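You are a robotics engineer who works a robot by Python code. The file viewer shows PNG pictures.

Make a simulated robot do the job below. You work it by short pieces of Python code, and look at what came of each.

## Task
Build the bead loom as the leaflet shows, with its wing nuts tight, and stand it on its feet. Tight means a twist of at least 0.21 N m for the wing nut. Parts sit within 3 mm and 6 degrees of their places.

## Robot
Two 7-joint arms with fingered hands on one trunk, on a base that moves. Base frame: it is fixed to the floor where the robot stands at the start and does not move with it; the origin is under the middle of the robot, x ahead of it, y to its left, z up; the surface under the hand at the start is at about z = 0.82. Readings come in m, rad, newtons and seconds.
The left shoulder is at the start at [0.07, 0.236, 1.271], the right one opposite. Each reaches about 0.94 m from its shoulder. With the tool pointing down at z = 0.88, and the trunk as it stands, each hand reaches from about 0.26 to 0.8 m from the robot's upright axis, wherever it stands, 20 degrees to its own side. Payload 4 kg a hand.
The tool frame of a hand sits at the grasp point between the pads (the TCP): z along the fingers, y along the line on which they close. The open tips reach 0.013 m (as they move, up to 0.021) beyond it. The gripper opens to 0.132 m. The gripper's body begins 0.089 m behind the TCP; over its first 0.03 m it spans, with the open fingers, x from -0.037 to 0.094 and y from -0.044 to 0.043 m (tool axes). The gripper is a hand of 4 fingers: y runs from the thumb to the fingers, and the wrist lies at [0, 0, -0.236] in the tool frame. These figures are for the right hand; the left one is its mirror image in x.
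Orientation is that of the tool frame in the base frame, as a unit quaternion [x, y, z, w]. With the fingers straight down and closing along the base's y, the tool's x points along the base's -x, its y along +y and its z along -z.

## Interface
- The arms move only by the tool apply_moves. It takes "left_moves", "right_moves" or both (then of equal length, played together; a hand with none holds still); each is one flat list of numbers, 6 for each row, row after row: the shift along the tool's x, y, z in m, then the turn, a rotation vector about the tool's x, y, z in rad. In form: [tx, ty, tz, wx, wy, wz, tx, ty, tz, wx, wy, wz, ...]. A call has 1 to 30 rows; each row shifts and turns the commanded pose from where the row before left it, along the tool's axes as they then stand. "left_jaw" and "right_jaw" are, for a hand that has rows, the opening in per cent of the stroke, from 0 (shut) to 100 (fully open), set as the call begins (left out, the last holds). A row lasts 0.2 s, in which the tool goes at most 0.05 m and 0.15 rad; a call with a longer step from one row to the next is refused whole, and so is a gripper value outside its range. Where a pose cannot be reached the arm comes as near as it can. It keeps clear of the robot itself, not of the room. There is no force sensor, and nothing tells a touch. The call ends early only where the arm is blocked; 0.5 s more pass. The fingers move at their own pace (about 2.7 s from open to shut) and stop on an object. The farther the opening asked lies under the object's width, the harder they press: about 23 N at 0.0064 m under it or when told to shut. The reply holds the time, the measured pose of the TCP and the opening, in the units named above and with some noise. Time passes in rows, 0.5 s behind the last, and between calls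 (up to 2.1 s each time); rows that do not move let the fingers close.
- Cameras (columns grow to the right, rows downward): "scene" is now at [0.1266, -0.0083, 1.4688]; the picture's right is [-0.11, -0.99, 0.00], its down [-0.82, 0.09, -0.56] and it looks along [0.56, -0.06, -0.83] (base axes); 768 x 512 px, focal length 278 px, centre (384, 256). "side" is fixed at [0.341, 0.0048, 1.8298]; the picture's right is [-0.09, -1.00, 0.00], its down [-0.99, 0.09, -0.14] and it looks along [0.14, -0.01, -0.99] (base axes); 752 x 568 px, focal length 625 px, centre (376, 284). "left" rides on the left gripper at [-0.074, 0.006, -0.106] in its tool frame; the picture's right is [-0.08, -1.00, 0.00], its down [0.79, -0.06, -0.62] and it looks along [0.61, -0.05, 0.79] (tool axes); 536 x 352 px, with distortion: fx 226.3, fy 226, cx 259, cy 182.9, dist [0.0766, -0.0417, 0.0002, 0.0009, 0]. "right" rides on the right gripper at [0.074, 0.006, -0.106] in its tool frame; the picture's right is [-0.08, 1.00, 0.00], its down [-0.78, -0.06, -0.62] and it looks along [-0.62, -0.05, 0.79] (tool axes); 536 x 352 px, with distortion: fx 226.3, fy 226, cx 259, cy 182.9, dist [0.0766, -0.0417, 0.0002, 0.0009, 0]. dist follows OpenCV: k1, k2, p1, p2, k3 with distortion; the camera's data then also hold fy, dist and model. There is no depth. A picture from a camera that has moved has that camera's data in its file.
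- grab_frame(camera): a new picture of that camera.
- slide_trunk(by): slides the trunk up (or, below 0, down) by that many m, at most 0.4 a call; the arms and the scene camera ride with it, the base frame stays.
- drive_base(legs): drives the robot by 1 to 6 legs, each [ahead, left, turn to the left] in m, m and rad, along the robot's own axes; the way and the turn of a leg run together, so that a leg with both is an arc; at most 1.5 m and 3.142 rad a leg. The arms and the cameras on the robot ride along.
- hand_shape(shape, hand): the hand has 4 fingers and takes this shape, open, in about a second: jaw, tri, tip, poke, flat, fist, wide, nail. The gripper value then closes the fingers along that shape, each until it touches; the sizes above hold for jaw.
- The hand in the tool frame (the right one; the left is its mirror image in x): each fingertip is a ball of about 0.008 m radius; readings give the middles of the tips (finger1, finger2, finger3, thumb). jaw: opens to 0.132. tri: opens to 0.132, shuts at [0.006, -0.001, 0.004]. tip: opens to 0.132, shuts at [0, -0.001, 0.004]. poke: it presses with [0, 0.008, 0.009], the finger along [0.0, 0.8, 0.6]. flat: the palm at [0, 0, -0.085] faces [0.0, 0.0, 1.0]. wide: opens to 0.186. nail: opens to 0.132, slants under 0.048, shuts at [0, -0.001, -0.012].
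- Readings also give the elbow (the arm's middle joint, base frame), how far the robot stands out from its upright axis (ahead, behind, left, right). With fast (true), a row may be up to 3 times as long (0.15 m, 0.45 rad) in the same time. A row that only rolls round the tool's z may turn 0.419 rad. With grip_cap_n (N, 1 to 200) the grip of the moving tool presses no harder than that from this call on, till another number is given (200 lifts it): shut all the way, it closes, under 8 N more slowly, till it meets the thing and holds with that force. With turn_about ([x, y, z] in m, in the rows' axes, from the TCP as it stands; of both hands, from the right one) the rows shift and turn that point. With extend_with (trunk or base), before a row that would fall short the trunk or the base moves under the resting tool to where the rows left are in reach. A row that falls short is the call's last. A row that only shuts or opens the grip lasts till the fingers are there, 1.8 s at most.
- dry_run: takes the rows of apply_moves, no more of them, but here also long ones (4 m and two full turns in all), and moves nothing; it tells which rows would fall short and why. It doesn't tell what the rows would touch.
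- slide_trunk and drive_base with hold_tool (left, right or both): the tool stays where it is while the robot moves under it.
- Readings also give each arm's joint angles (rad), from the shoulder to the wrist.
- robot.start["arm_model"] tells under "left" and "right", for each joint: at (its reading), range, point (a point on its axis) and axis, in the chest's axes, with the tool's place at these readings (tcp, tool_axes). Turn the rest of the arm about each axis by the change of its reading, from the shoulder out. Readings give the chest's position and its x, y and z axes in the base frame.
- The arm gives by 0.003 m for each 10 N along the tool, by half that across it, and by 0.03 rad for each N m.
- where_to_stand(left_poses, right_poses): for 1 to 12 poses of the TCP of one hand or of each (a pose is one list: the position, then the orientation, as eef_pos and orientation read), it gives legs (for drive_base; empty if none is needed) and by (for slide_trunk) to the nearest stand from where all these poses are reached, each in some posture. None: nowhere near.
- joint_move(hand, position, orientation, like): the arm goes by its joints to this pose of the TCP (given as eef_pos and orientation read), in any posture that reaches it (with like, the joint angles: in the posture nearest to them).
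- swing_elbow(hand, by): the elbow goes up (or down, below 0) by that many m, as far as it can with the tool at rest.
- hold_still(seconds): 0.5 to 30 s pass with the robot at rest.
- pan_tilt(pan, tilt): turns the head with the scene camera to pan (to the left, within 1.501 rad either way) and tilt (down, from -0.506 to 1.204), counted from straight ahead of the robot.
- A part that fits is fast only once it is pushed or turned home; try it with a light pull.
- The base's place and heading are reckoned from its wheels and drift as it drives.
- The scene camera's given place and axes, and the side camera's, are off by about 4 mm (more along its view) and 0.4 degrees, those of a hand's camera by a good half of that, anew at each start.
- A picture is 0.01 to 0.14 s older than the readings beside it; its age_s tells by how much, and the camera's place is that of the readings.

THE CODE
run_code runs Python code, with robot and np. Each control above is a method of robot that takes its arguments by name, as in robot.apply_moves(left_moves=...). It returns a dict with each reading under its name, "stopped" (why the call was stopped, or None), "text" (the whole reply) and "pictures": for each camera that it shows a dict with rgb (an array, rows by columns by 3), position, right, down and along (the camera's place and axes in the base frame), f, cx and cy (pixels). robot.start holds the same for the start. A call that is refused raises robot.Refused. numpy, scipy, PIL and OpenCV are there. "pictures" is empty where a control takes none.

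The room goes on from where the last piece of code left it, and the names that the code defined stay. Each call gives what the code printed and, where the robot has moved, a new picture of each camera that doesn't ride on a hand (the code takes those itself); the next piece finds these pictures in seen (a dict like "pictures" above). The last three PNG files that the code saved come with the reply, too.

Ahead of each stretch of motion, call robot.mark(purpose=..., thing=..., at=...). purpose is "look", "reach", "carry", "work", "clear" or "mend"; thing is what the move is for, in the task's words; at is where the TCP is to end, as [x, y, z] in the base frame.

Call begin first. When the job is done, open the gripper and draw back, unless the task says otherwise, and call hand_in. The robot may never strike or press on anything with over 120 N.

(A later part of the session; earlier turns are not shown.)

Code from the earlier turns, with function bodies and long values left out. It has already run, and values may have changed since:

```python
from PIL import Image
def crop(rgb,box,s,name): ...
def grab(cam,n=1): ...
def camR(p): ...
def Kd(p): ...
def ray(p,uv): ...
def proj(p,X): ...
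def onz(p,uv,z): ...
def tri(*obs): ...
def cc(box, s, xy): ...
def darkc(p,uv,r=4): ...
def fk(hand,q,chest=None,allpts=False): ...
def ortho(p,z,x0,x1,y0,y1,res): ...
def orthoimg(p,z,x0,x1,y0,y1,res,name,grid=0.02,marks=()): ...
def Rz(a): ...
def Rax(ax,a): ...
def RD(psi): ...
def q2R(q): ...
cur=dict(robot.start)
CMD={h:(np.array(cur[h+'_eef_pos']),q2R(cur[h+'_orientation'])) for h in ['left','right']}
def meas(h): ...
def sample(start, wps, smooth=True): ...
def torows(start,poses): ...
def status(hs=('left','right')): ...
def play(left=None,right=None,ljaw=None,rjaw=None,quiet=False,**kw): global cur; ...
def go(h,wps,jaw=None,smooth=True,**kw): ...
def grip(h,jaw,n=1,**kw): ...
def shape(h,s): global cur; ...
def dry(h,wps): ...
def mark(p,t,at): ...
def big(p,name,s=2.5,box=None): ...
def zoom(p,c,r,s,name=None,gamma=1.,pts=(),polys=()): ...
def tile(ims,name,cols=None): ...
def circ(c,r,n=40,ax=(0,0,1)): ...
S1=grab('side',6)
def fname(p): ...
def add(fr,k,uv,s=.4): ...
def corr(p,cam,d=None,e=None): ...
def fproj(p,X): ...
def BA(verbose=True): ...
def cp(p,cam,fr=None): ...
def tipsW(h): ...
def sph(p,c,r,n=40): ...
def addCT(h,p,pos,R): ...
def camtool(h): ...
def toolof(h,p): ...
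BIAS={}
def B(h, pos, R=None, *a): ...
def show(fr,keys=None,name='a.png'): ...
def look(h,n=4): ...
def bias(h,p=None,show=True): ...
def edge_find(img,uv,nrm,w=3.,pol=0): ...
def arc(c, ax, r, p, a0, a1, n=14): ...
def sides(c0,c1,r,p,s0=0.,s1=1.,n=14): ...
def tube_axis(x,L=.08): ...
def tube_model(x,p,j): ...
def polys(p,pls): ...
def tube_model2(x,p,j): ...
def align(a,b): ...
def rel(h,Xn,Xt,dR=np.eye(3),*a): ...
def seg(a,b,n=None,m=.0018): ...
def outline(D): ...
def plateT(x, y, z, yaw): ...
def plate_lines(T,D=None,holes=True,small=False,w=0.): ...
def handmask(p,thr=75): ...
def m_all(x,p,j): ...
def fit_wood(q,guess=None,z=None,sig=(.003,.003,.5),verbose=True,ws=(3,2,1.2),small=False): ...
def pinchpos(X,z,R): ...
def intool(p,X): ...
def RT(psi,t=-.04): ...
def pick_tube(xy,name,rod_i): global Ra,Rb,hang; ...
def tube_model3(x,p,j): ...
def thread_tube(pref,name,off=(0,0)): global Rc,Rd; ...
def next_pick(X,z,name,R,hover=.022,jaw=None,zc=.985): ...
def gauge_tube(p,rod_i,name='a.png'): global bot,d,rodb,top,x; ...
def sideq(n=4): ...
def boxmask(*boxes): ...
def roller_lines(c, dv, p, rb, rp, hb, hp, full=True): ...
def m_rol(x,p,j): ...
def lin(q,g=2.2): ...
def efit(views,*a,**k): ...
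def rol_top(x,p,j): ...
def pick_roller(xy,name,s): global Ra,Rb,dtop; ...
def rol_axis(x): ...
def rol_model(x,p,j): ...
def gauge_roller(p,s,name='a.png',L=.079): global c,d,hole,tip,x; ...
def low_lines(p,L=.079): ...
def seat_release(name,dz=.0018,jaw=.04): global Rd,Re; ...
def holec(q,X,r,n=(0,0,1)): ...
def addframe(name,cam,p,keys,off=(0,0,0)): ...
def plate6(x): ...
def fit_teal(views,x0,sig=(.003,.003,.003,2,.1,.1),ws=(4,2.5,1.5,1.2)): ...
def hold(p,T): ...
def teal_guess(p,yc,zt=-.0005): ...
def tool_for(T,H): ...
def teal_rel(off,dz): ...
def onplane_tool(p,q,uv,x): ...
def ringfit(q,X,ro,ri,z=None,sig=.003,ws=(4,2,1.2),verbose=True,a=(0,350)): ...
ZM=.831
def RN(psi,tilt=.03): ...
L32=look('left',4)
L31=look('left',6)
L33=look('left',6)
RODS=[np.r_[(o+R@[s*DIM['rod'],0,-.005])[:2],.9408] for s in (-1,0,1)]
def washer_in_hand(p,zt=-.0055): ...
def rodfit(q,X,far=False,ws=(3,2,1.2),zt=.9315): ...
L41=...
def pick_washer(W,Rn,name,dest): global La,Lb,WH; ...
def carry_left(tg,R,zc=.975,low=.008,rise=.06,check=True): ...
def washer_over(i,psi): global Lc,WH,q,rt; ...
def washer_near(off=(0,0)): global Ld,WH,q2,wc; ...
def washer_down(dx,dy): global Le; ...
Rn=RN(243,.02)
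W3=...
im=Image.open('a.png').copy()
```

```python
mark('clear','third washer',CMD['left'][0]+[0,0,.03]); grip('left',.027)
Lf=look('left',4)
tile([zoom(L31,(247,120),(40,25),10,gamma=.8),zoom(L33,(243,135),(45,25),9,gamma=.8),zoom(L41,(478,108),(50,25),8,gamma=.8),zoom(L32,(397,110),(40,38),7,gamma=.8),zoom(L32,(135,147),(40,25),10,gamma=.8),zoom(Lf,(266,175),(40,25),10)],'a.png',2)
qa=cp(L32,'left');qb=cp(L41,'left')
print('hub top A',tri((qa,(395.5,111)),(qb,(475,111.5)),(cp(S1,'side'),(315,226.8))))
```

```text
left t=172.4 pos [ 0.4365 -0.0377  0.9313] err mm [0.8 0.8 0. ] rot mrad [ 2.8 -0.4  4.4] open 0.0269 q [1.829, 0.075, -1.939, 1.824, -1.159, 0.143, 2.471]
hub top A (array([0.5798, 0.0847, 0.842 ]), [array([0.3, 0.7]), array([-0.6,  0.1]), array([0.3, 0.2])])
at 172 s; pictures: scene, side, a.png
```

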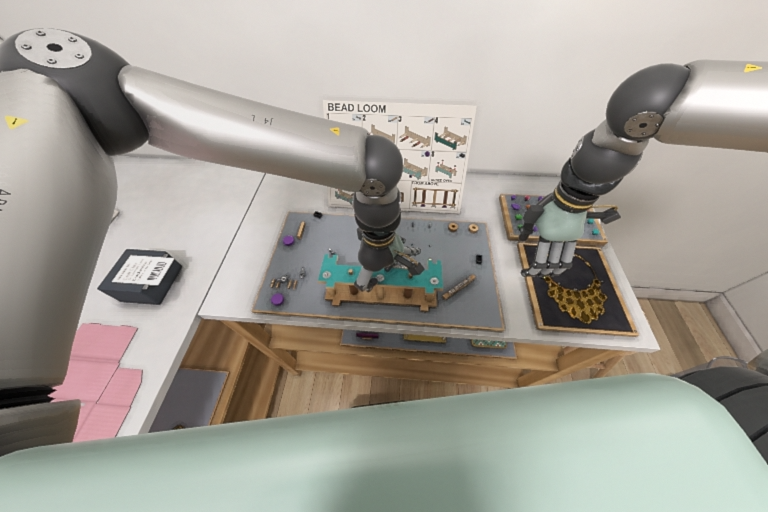

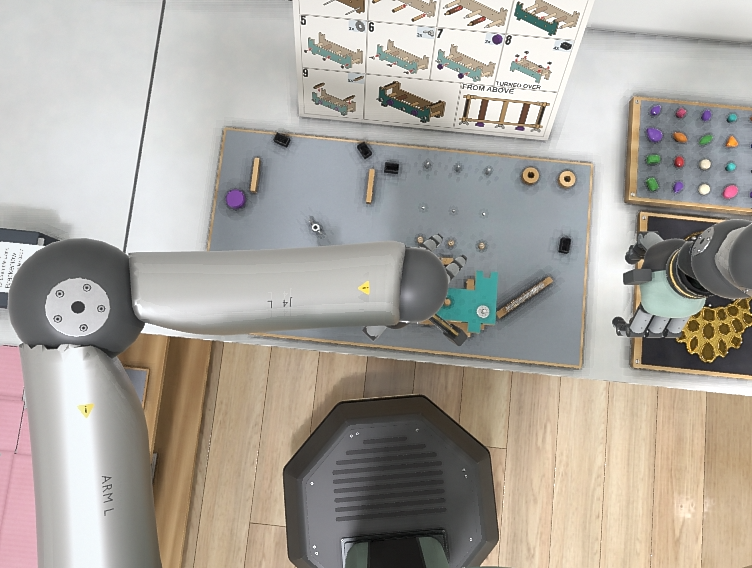

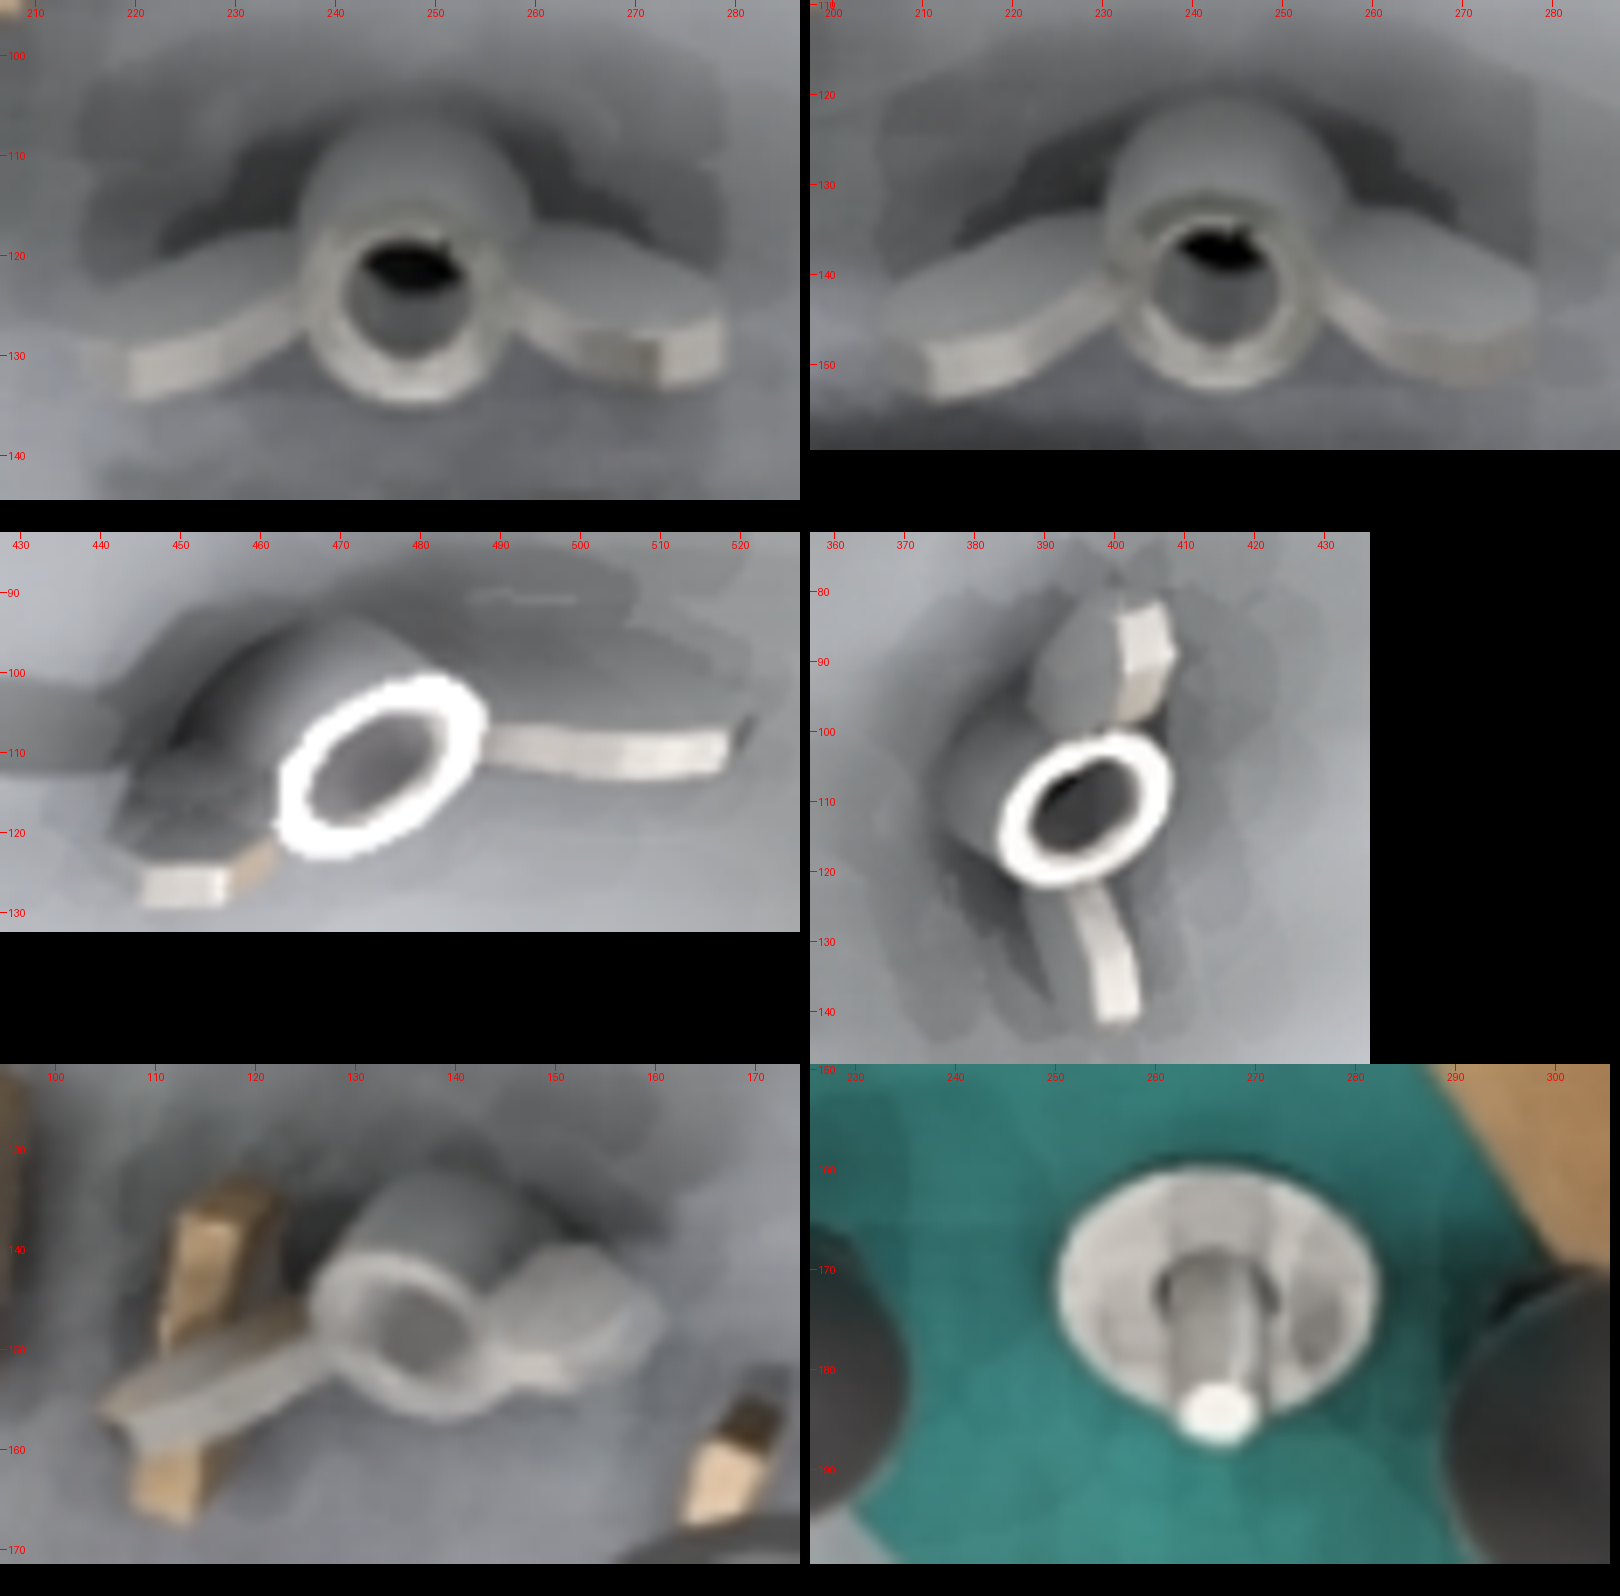

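```python
NA=np.array([.5798,.0847,.8412])
PINT=np.array([0,-.001,.004])
Rn=RN(226,.05); tg=np.r_[NA[:2],ZM+.0085]-Rn@PINT; print(tg)
mark('reach','first wing nut',tg)
p=CMD['left'][0]+BIAS['left'][0]
go('left',[B('left',p+[0,0,.025],None,.015),B('left',p+[.03,.025,.05],None,.025)])
shape('left','tip')
go('left',[B('left',np.r_[tg[:2],.955],Rn,.02),B('left',tg+[0,0,.05],Rn,.018),B('left',tg+[0,0,.024],Rn,.01)],jaw=.024)
L43=look('left',6);bias('left',L43); q=cp(L43,'left'); print(cur['left_fingertips'])
NA,rr=ringfit(q,NA,.0056,.0035); print(intool(L43,NA))
zoom(L43,(268,176),(268,176),3,'a.png',polys=polys(q,[circ(NA,rr[0])]))
```

```text
[0.5804 0.0841 0.8435]
left t=173.7 pos [ 0.4669 -0.0132  0.9811] err mm [ 1.2  0.3 -0.2] rot mrad [ 0.9 -1.1  4.4] open 0.0269 q [1.911, 0.159, -1.899, 1.806, -1.213, 0.244, 2.377]
[[-0.0235, 0.1024, -0.0117], [0.0005, 0.0702, 0.006], [0.0228, 0.1023, -0.0115], [0.0, -0.0728, 0.0038]] 0.1297 None
left t=178.3 pos [0.5796 0.0833 0.8669] err mm [-0.3  0.6 -1. ] rot mrad [ 1.4 -1.3 -3.2] open 0.0238 q [1.719, 0.267, -2.114, 1.463, -1.035, 0.171, 2.012]
left tool [0.5798 0.0839 0.867 ] bias mm [-0.03  1.23 -0.85] mrad [ 0.9 -1.3 -0.5] cam-eef [-0.1  0.9 -0.1]
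[[-0.0227, 0.0986, -0.008], [0.0004, 0.0204, 0.0049], [0.023, 0.1038, -0.0111], [0.0, -0.0218, 0.0041]]
efit [0.5788 0.0861 0.0047 0.0046] sd [0.08 0.09 0.07 0.08] rms px 0.46
[ 0.0008 -0.0036  0.0257]
at 178 s; pictures: scene, side, a.png
```

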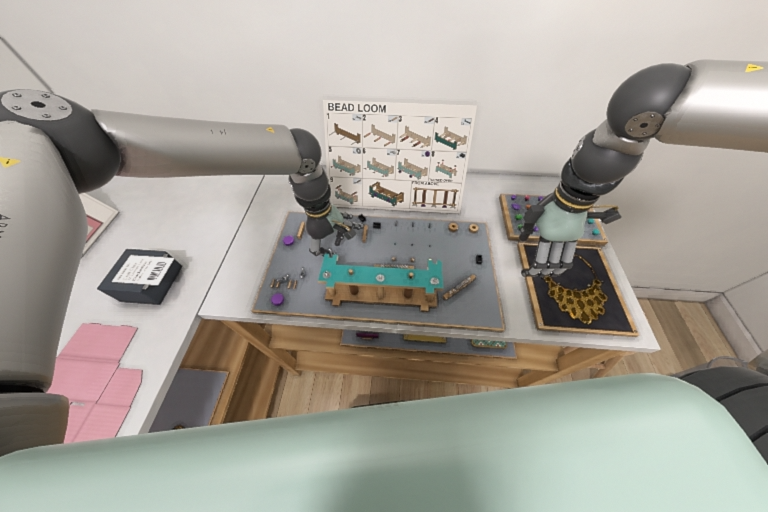

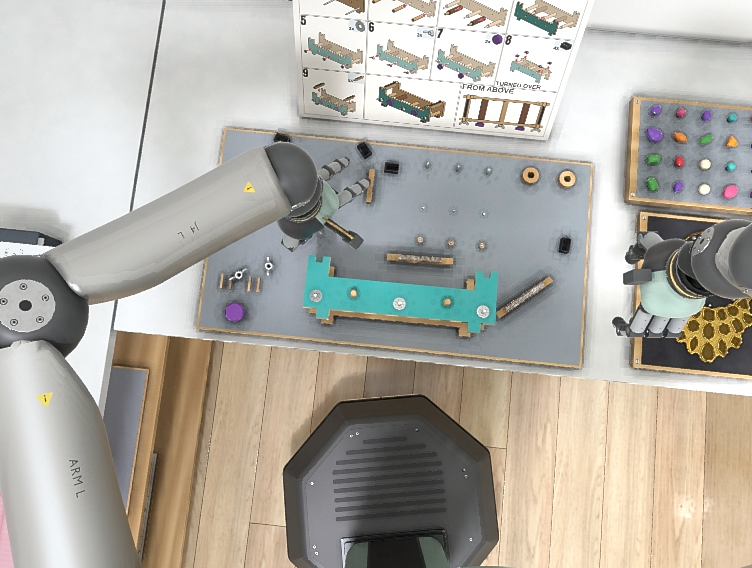

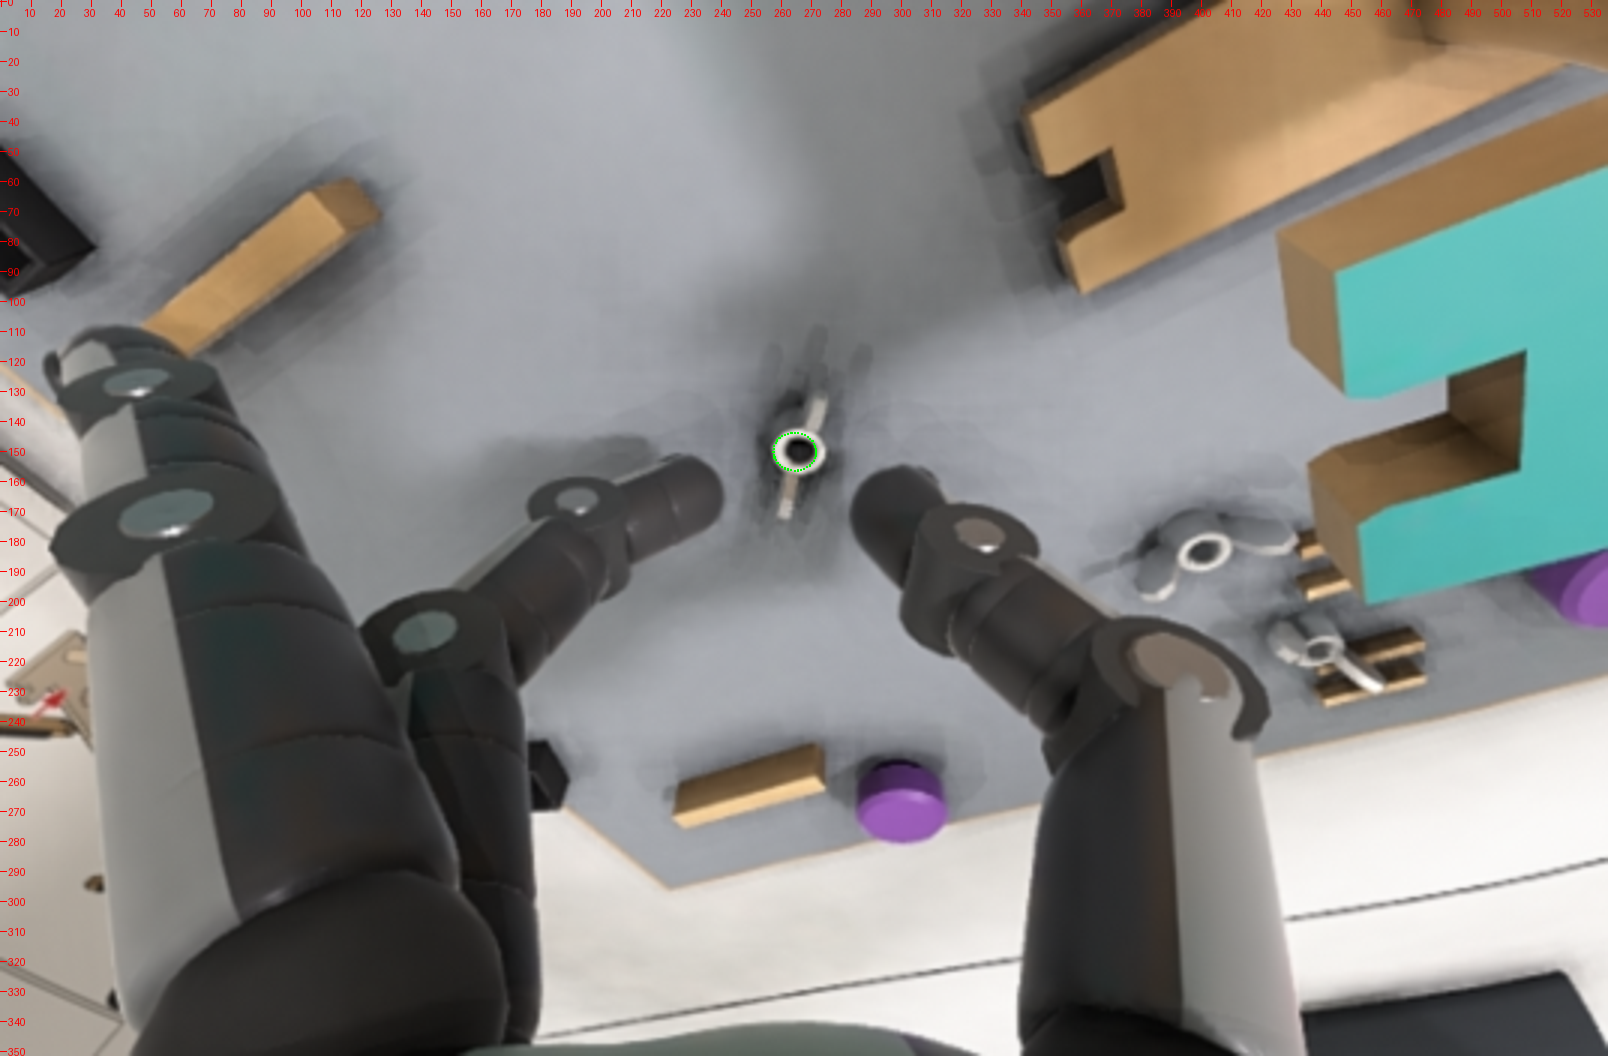

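```python
def nutfit(q,X,z=None):
    z=X[2] if z is None else z
    uv=darkc(q,fproj(q,X)[0],6); X0=onz(q,uv,z)
    return ringfit(q,X0,.0056,.0035,ws=(1.5,1.2,1.))
NA,rr=nutfit(q,NA); print(NA,rr,intool(L43,NA))
Rn=RN(229,.05); tg=np.r_[NA[:2],ZM+.0088]-Rn@PINT; print(tg)
go('left',[B('left',tg+[0,0,.006],Rn,.008),B('left',tg,Rn,.003)],smooth=False)
La=look('left',4);bias('left',La); q=cp(La,'left'); N2,rr=nutfit(q,NA); print(intool(La,N2),cur['left_fingertips'])
zoom(La,(262,170),(70,40),11,'a.png',gamma=.7,polys=polys(q,[circ(N2,rr[0])]))
```

```text
efit [0.5779 0.0867 0.0055 0.0037] sd [0.06 0.06 0.05 0.07] rms px 0.13
[0.5779 0.0867 0.8412] [0.0055 0.0037] [ 0.0007 -0.0047  0.0256]
[0.5785 0.0862 0.8438]
left t=179.6 pos [0.5789 0.0861 0.8453] err mm [0.4 1.1 0.6] rot mrad [ 4.3  4.1 -1.6] open 0.0241 q [1.689, 0.255, -2.138, 1.44, -1.007, 0.157, 2.059]
left tool [0.5788 0.0866 0.8444] bias mm [ 0.3   1.61 -0.25] mrad [ 3.1  2.6 -1.6] cam-eef [-0.2  1.1 -1.3]
efit [0.5775 0.0864 0.0054 0.0037] sd [0.05 0.06 0.05 0.06] rms px 0.16
[-0.001  -0.001   0.0032] [[-0.0227, 0.097, -0.0076], [0.0004, 0.0204, 0.0049], [0.023, 0.1038, -0.0111], [0.0, -0.0218, 0.0041]]
at 180 s; pictures: scene, side, a.png
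```

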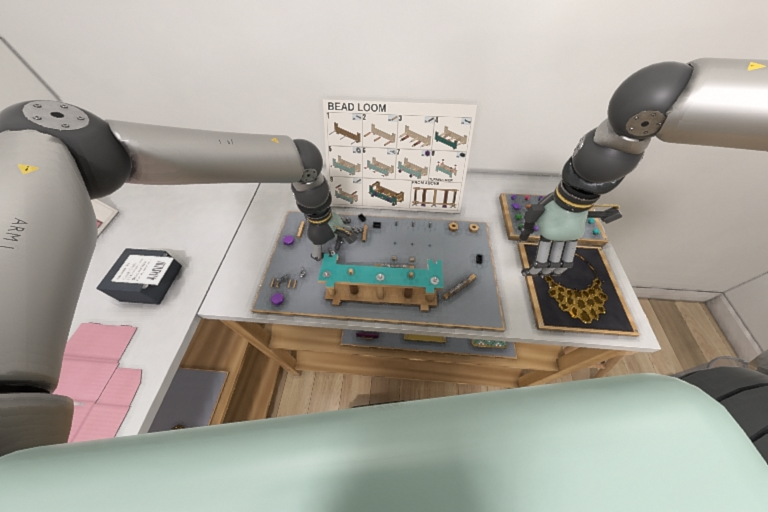

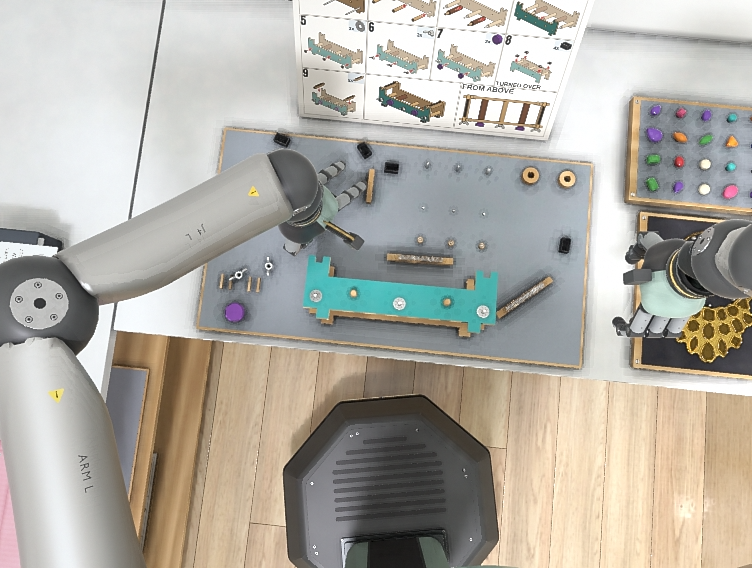

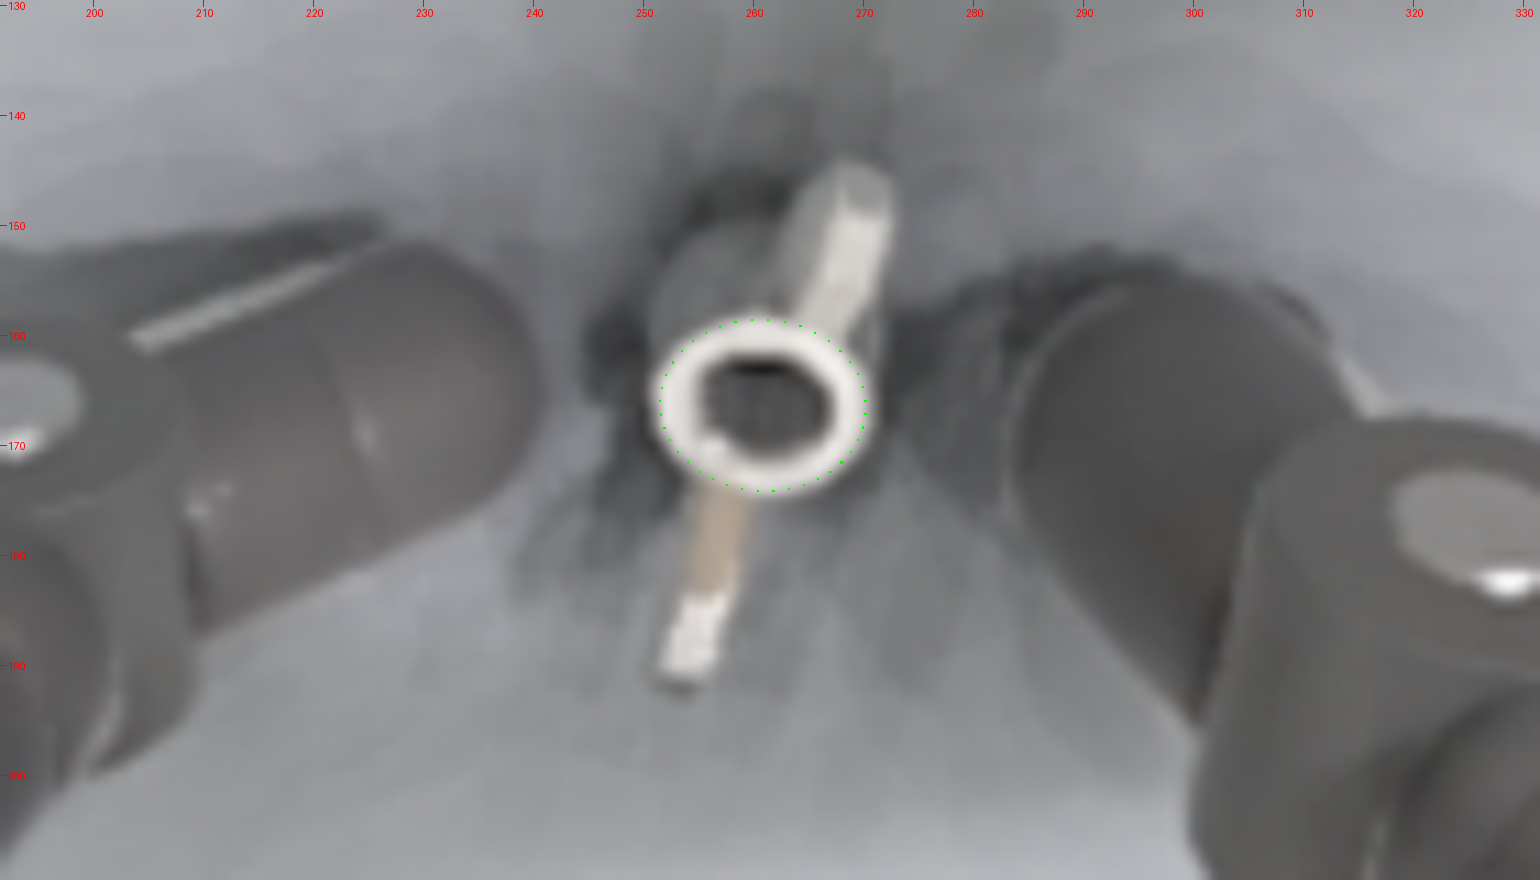

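```python
p,Rc_=CMD['left']; play(left=[(p-[0,0,.0005]+Rc_@[-.0007,0,0],Rc_)]*3,ljaw=0,grip_cap_n=6)
if cur['left_opening']>.0125: grip('left',0)
Lb=look('left',4);bias('left',Lb); print(cur['left_fingertips'])
mark('carry','first wing nut',RODS[1]+[0,0,.008])
p,Rc_=CMD['left']; go('left',[(p+[0,0,.024],None,.008)],smooth=False)
Lc=look('left',4);bias('left',Lc); print(cur['left_fingertips'])
tile([zoom(Lb,(262,170),(45,35),9,gamma=.7),zoom(Lc,(262,170),(45,35),9,gamma=.7)],'a.png')
```

```text
left t=181.5 pos [0.5781 0.0852 0.8455] err mm [0.1 0.8 1.3] rot mrad [ 6.1  4.9 -1.5] open 0.0064 q [1.688, 0.253, -2.138, 1.436, -1.011, 0.159, 2.059]
left tool [0.5784 0.0863 0.8448] bias mm [0.34 1.9  0.63] mrad [ 6.5  5.1 -1.4] cam-eef [0.5 2.8 0.1]
[[-0.0227, 0.0902, -0.0017], [0.0001, 0.007, 0.0047], [0.0224, 0.0918, -0.0041], [-0.0003, -0.0168, 0.004]]
left t=182.6 pos [0.5783 0.0851 0.8684] err mm [0.3 0.7 0.2] rot mrad [ 1.5  0.6 -1.6] open 0.003 q [1.726, 0.272, -2.114, 1.471, -1.042, 0.171, 2.068]
left tool [0.5784 0.0863 0.8681] bias mm [ 0.41  1.88 -0.05] mrad [ 2.3  0.8 -1.8] cam-eef [ 0.3  2.8 -0.3]
[[-0.0238, 0.0849, -0.0001], [0.0005, 0.0059, 0.0053], [0.0225, 0.0782, 0.0028], [-0.0001, -0.0127, 0.0022]]
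at 183 s; pictures: scene, side, a.png
```

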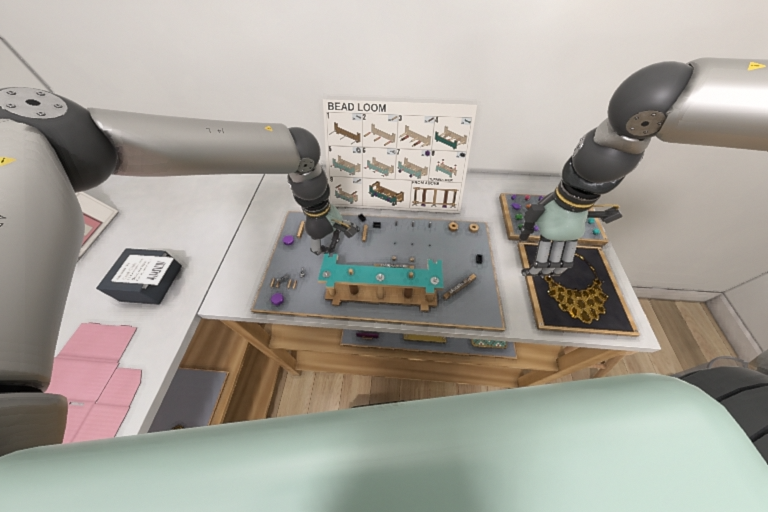

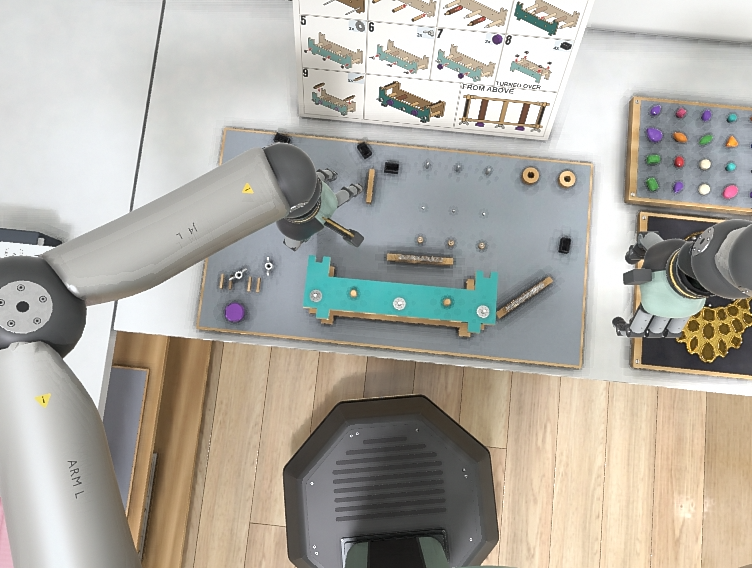

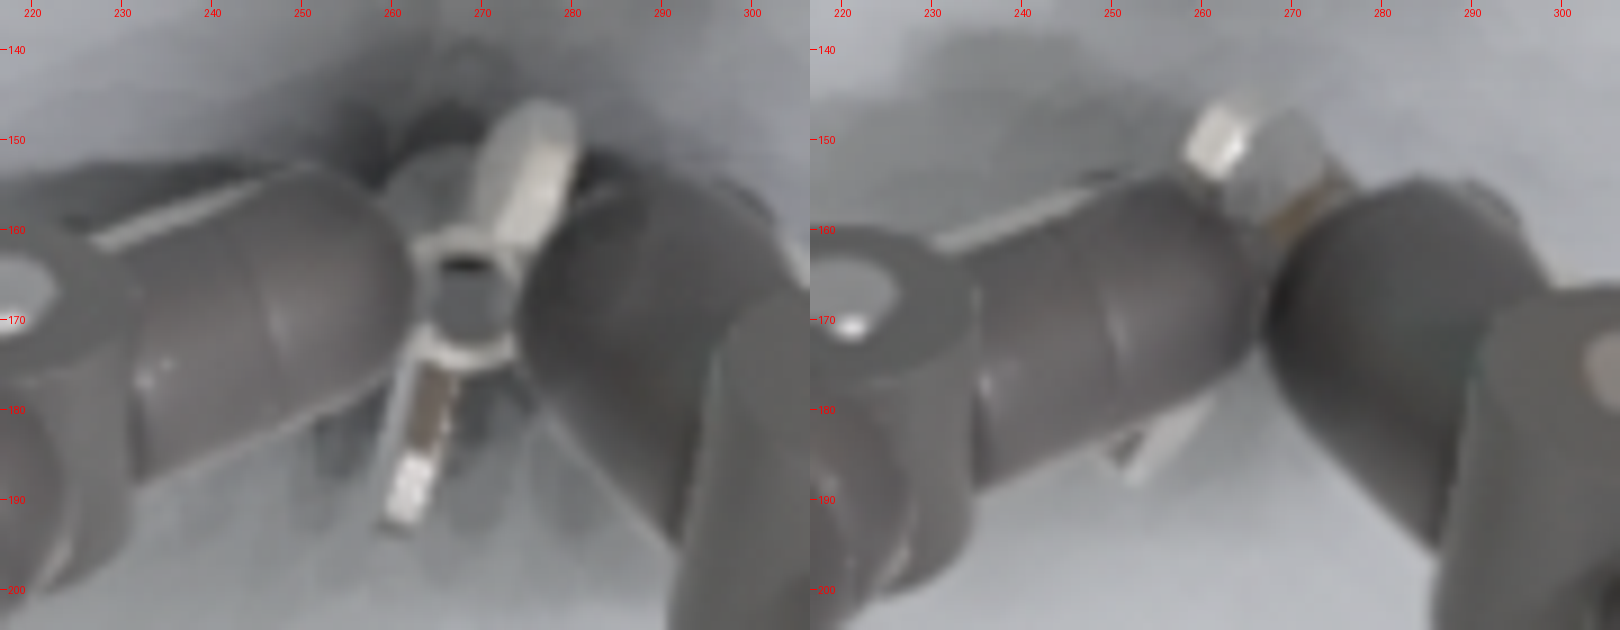

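```python
import inspect
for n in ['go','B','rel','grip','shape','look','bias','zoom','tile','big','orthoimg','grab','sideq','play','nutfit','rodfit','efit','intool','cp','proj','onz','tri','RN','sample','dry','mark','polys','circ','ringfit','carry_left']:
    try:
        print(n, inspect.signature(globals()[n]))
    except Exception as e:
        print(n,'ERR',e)
Lq=look('left',3)
from PIL import Image
Image.fromarray(Lq['rgb']).resize((1072,704),Image.LANCZOS).save('/tmp/a.png')
print(Lq.keys()); print(Lq['tool'])
print(CMD['left'])
```

```text
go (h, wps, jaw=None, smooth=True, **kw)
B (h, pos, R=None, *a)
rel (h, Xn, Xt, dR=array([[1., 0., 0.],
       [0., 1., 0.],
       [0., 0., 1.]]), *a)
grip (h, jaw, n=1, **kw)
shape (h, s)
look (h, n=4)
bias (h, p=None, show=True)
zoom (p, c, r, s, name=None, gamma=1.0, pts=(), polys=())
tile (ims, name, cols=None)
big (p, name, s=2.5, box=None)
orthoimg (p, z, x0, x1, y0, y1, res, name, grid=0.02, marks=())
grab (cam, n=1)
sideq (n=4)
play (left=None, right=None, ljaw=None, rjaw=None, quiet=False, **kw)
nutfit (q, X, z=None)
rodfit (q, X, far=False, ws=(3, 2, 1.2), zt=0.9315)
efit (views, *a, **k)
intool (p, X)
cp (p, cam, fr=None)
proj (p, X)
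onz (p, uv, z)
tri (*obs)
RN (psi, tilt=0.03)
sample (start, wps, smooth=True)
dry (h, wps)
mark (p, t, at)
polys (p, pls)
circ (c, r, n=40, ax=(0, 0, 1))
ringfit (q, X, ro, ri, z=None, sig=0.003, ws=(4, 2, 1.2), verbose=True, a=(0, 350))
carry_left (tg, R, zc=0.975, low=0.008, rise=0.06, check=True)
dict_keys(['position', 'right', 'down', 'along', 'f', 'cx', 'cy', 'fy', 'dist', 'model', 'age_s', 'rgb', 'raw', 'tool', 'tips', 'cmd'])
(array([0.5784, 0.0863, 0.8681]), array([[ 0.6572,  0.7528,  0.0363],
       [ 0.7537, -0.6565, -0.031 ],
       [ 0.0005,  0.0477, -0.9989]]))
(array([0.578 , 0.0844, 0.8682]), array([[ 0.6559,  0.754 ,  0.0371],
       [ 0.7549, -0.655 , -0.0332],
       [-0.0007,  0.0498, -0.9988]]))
at 183 s; pictures: a.png
```

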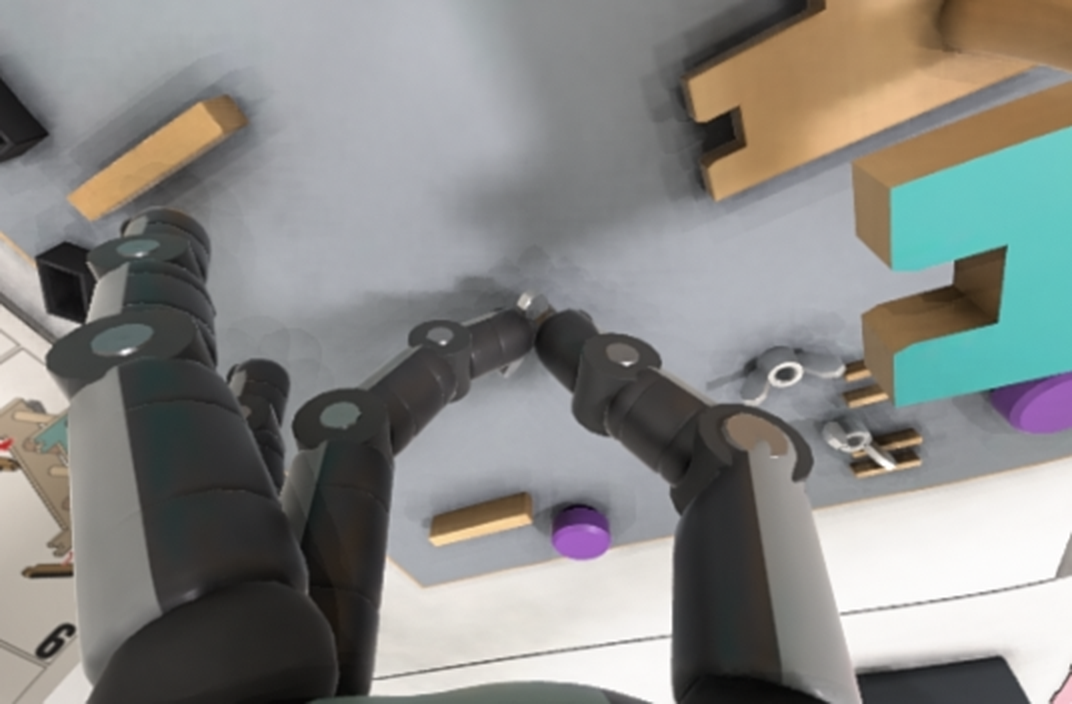

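```python
X=np.array([0.578,0.0865,0.84])
ims=[]
c=proj(Lq,X); print(c)
ims.append(zoom(Lq,(262,168),40,9,gamma=0.7))
S=sideq(); 
c=proj(S,X); print(c)
ims.append(zoom(S,c,40,9,gamma=0.7))
Sc=grab('scene',4); 
try:
    Scq=cp(Sc,'scene')
except Exception as e:
    print(e); Scq=Sc
c=proj(Scq,X); print(c)
ims.append(zoom(Scq,c,30,12,gamma=0.7))
Rq=look('right',4); c=proj(Rq,X); print(c)
ims.append(zoom(Rq,c,30,12,gamma=0.7))
tile(ims,'/tmp/a.png',2)
print(Lq['tips'])
```

```text
[261.7233 146.6988]
[314.4403 228.4212]
[331.5881 253.0272]
[222.7503 291.0109]
[[-0.0238  0.0849 -0.0001]
 [ 0.0005  0.0059  0.0053]
 [ 0.0225  0.0782  0.0028]
 [-0.0001 -0.0127  0.0022]]
at 183 s; pictures: a.png
```

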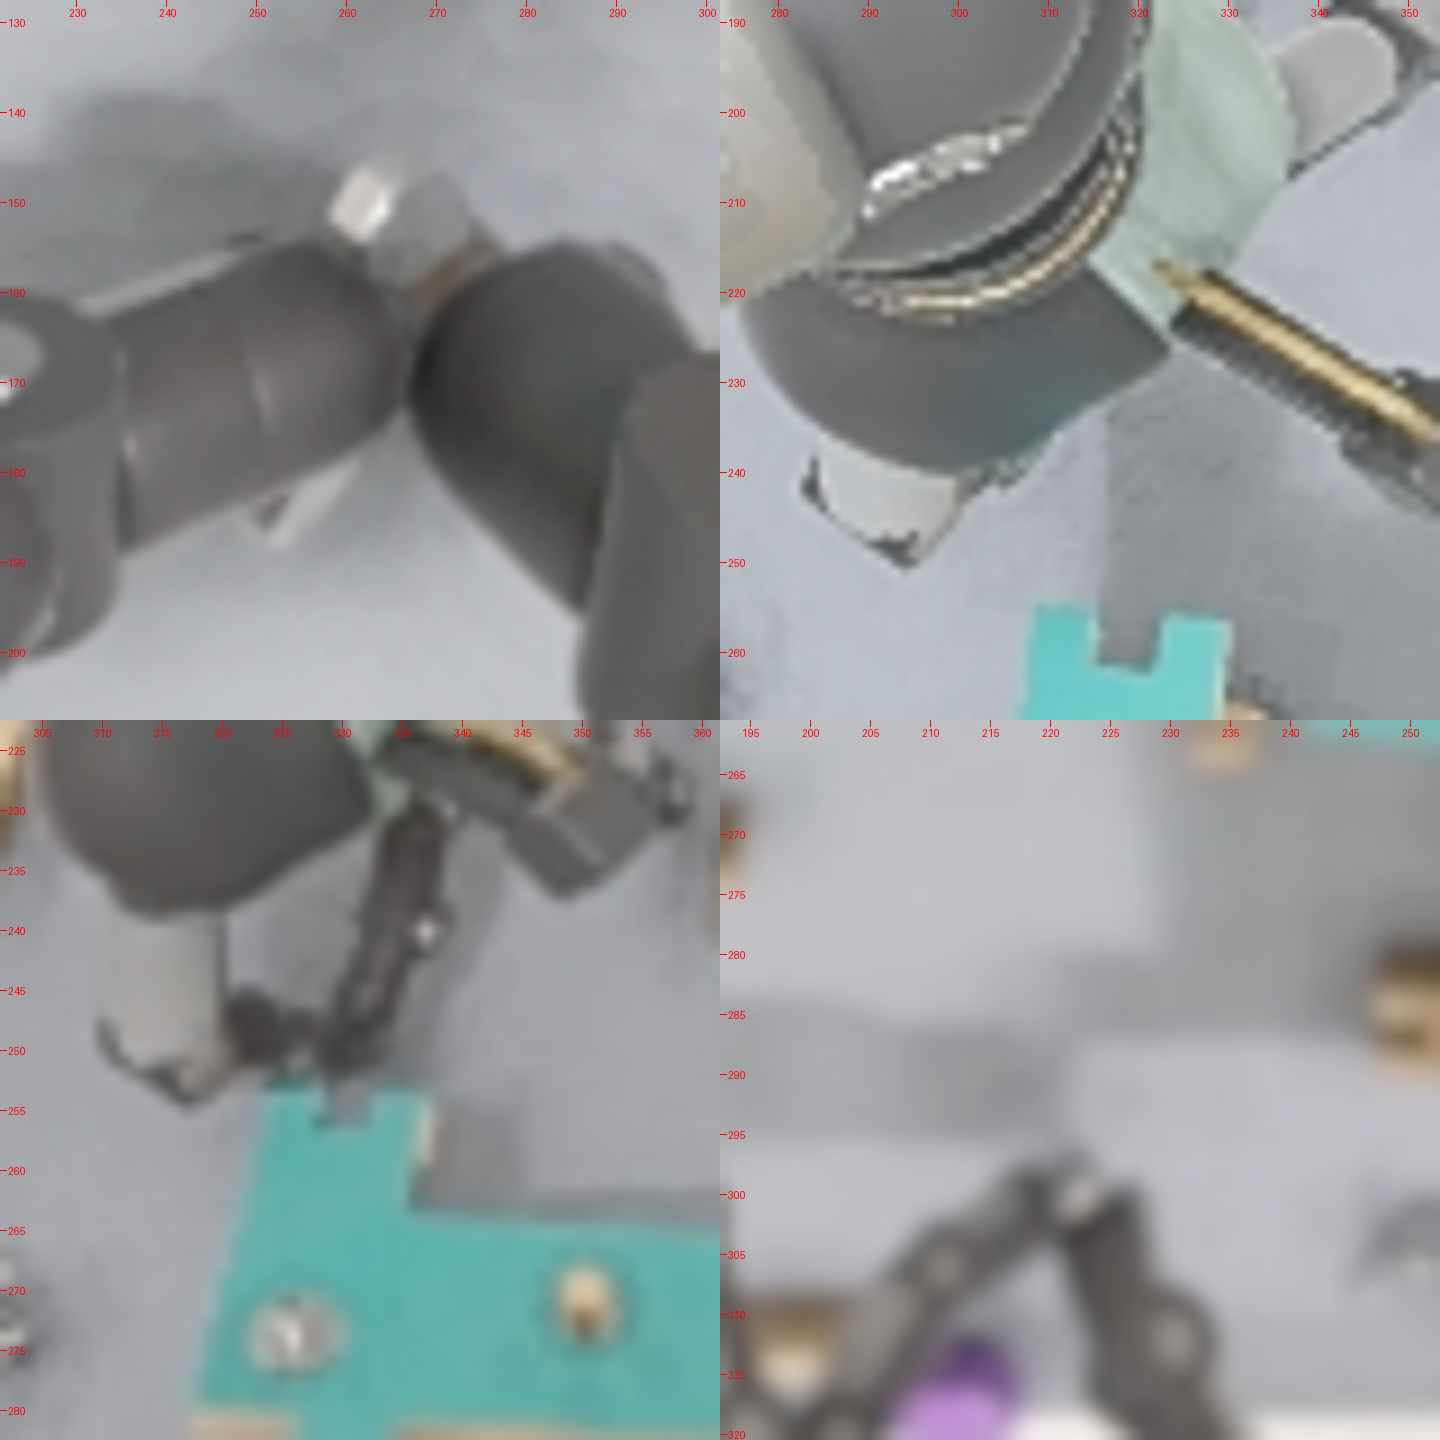

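```python
Lq=look('left',8)
ims=[zoom(Lq,(266,166),32,12,gamma=0.8)]
XB=np.array([0.5205,0.164,0.84]); c=proj(Lq,XB); print(c)
ims.append(zoom(Lq,c,32,12,gamma=0.8))
XC=np.array([0.512,0.2145,0.84]); c=proj(Lq,XC); print(c)
ims.append(zoom(Lq,c,32,12,gamma=0.8))
Rq=look('right',8)
ims.append(zoom(Rq,(230,300),32,12,gamma=0.8))
tile(ims,'/tmp/a.png',2)
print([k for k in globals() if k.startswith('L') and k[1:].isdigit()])
```

```text
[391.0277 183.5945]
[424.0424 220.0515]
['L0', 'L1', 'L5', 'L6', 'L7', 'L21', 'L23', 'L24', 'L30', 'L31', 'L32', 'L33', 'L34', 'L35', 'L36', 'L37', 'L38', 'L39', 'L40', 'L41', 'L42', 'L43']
at 183 s; pictures: a.png
```

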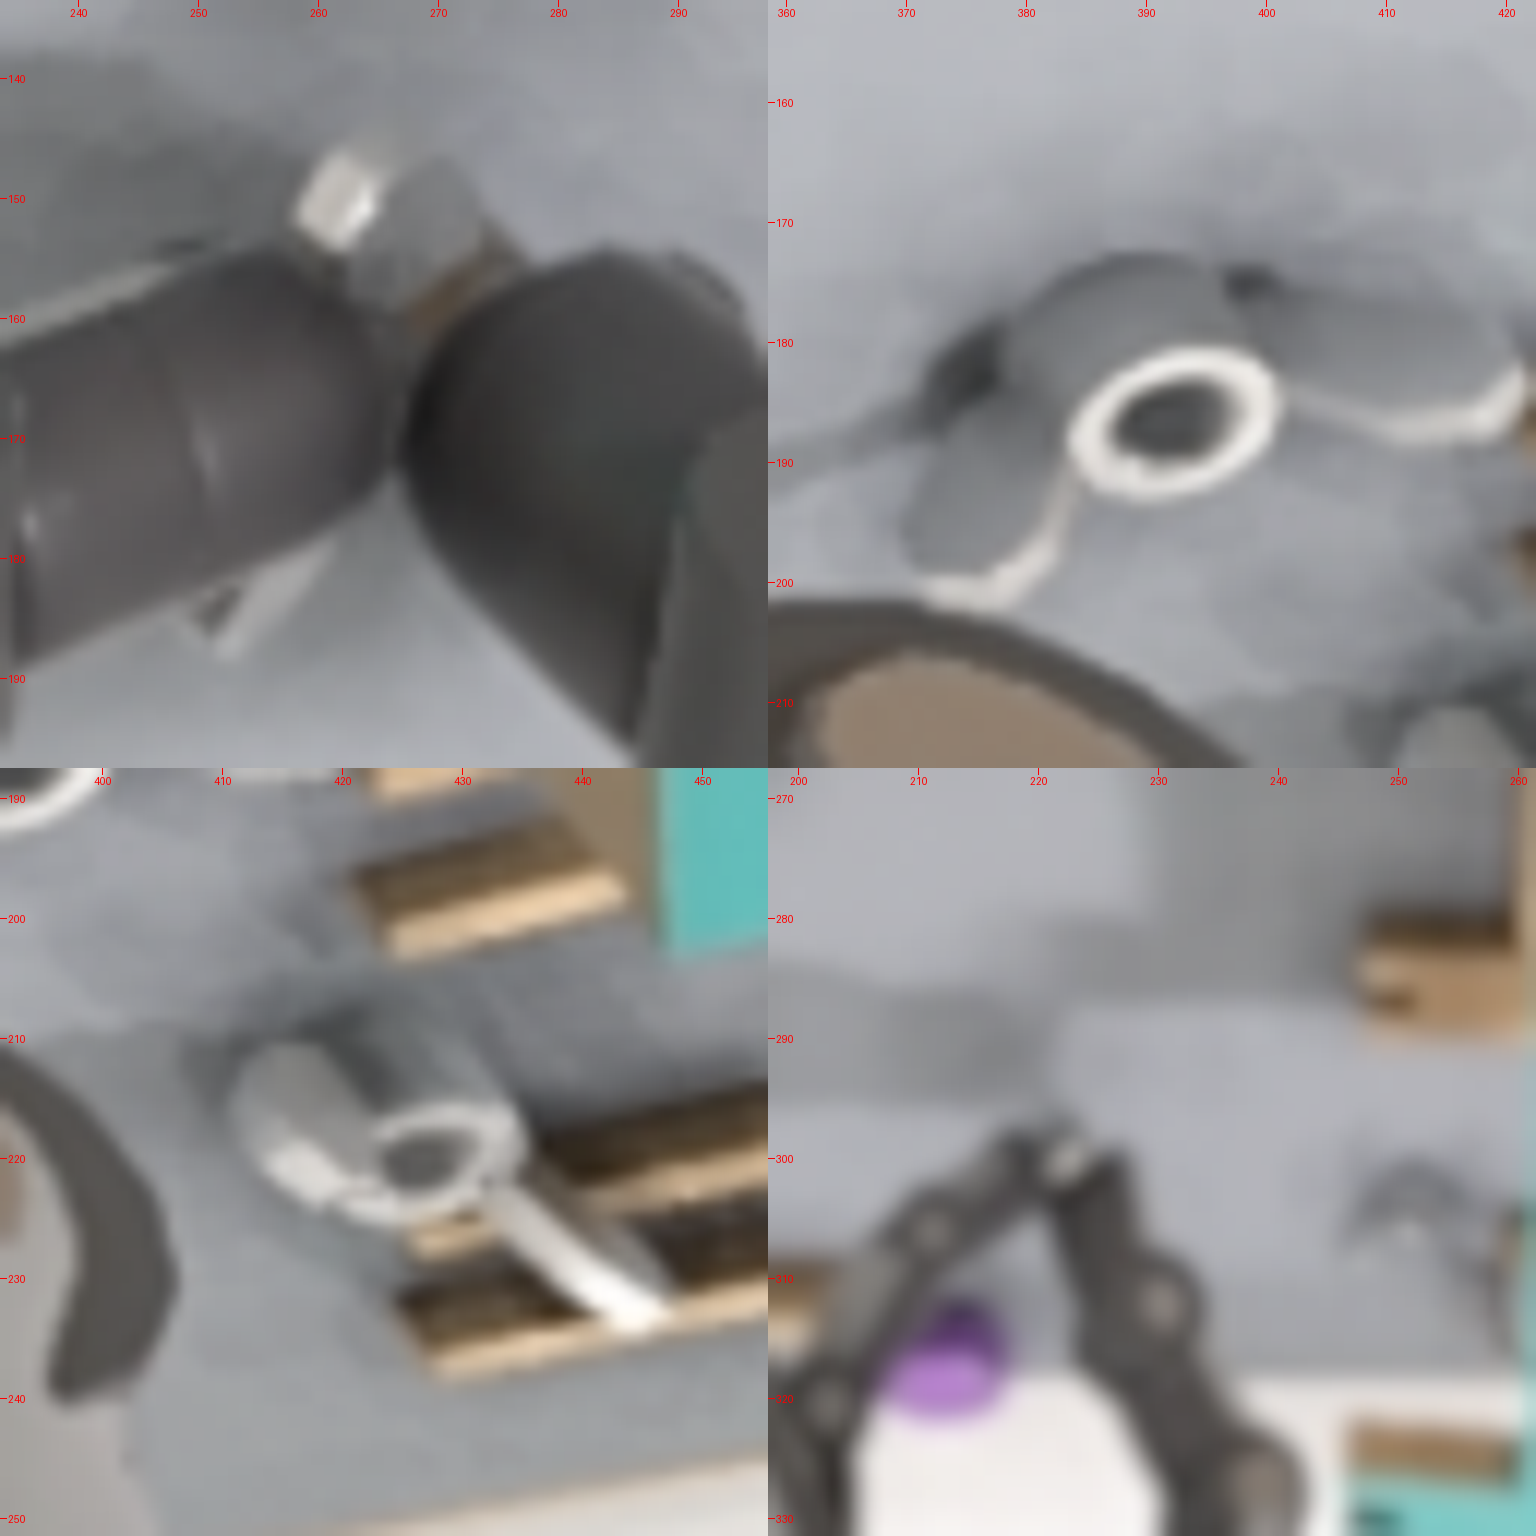

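```python
cB=onz(Lq,(392.3,186.7),ZM+0.010); print('B top',cB)
# wing direction from two tips
t1=onz(Lq,(375,201),ZM+0.018); t2=onz(Lq,(416,187),ZM+0.018); print(t1,t2,(t1+t2)/2, np.linalg.norm(t1-t2))
wd=(t1-t2); wd[2]=0; wd/=np.linalg.norm(wd); print('wd',wd)
n=np.cross([0,0,1],wd)
def onplane(p,uv,P0,n):
    o,d=ray(p,uv); t=((P0-o)@n)/(d@n); return o+t*d
try:
    print(ray(Lq,(390,180)))
except Exception as e: print(e)
sgn=np.sign((Lq['position']-cB)@n)
for uv in [(378,184),(373,187),(369.5,195),(370,198),(372,200.5),(377,200),(381,196),(383.5,190),(398,177),(404,175.5),(412,176),(418,178),(421,182),(419,186),(411,186.5),(402,184.5)]:
    P=onplane(Lq,uv,cB+sgn*n*0.00125,n); print(uv, round((P-cB)@wd*1000,1), round((P[2]-ZM)*1000,1))
```

```text
B top [0.5208 0.1663 0.841 ]
[0.535  0.1646 0.849 ] [0.5092 0.1667 0.849 ] [0.5221 0.1656 0.849 ] 0.02582035899808226
wd [ 0.9967 -0.0812  0.    ]
[-0.0544  0.6956 -0.7164]
Traceback (most recent call last):
  File "code79", line 14, in <module>
    P=onplane(Lq,uv,cB+sgn*n*0.00125,n); print(uv, round((P-cB)@wd*1000,1), round((P[2]-ZM)*1000,1))
  File "code79", line 8, in onplane
    o,d=ray(p,uv); t=((P0-o)@n)/(d@n); return o+t*d
    ^^^
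ValueError: too many values to unpack (expected 2)
at 183 s; pictures: none, as the robot has not moved
```

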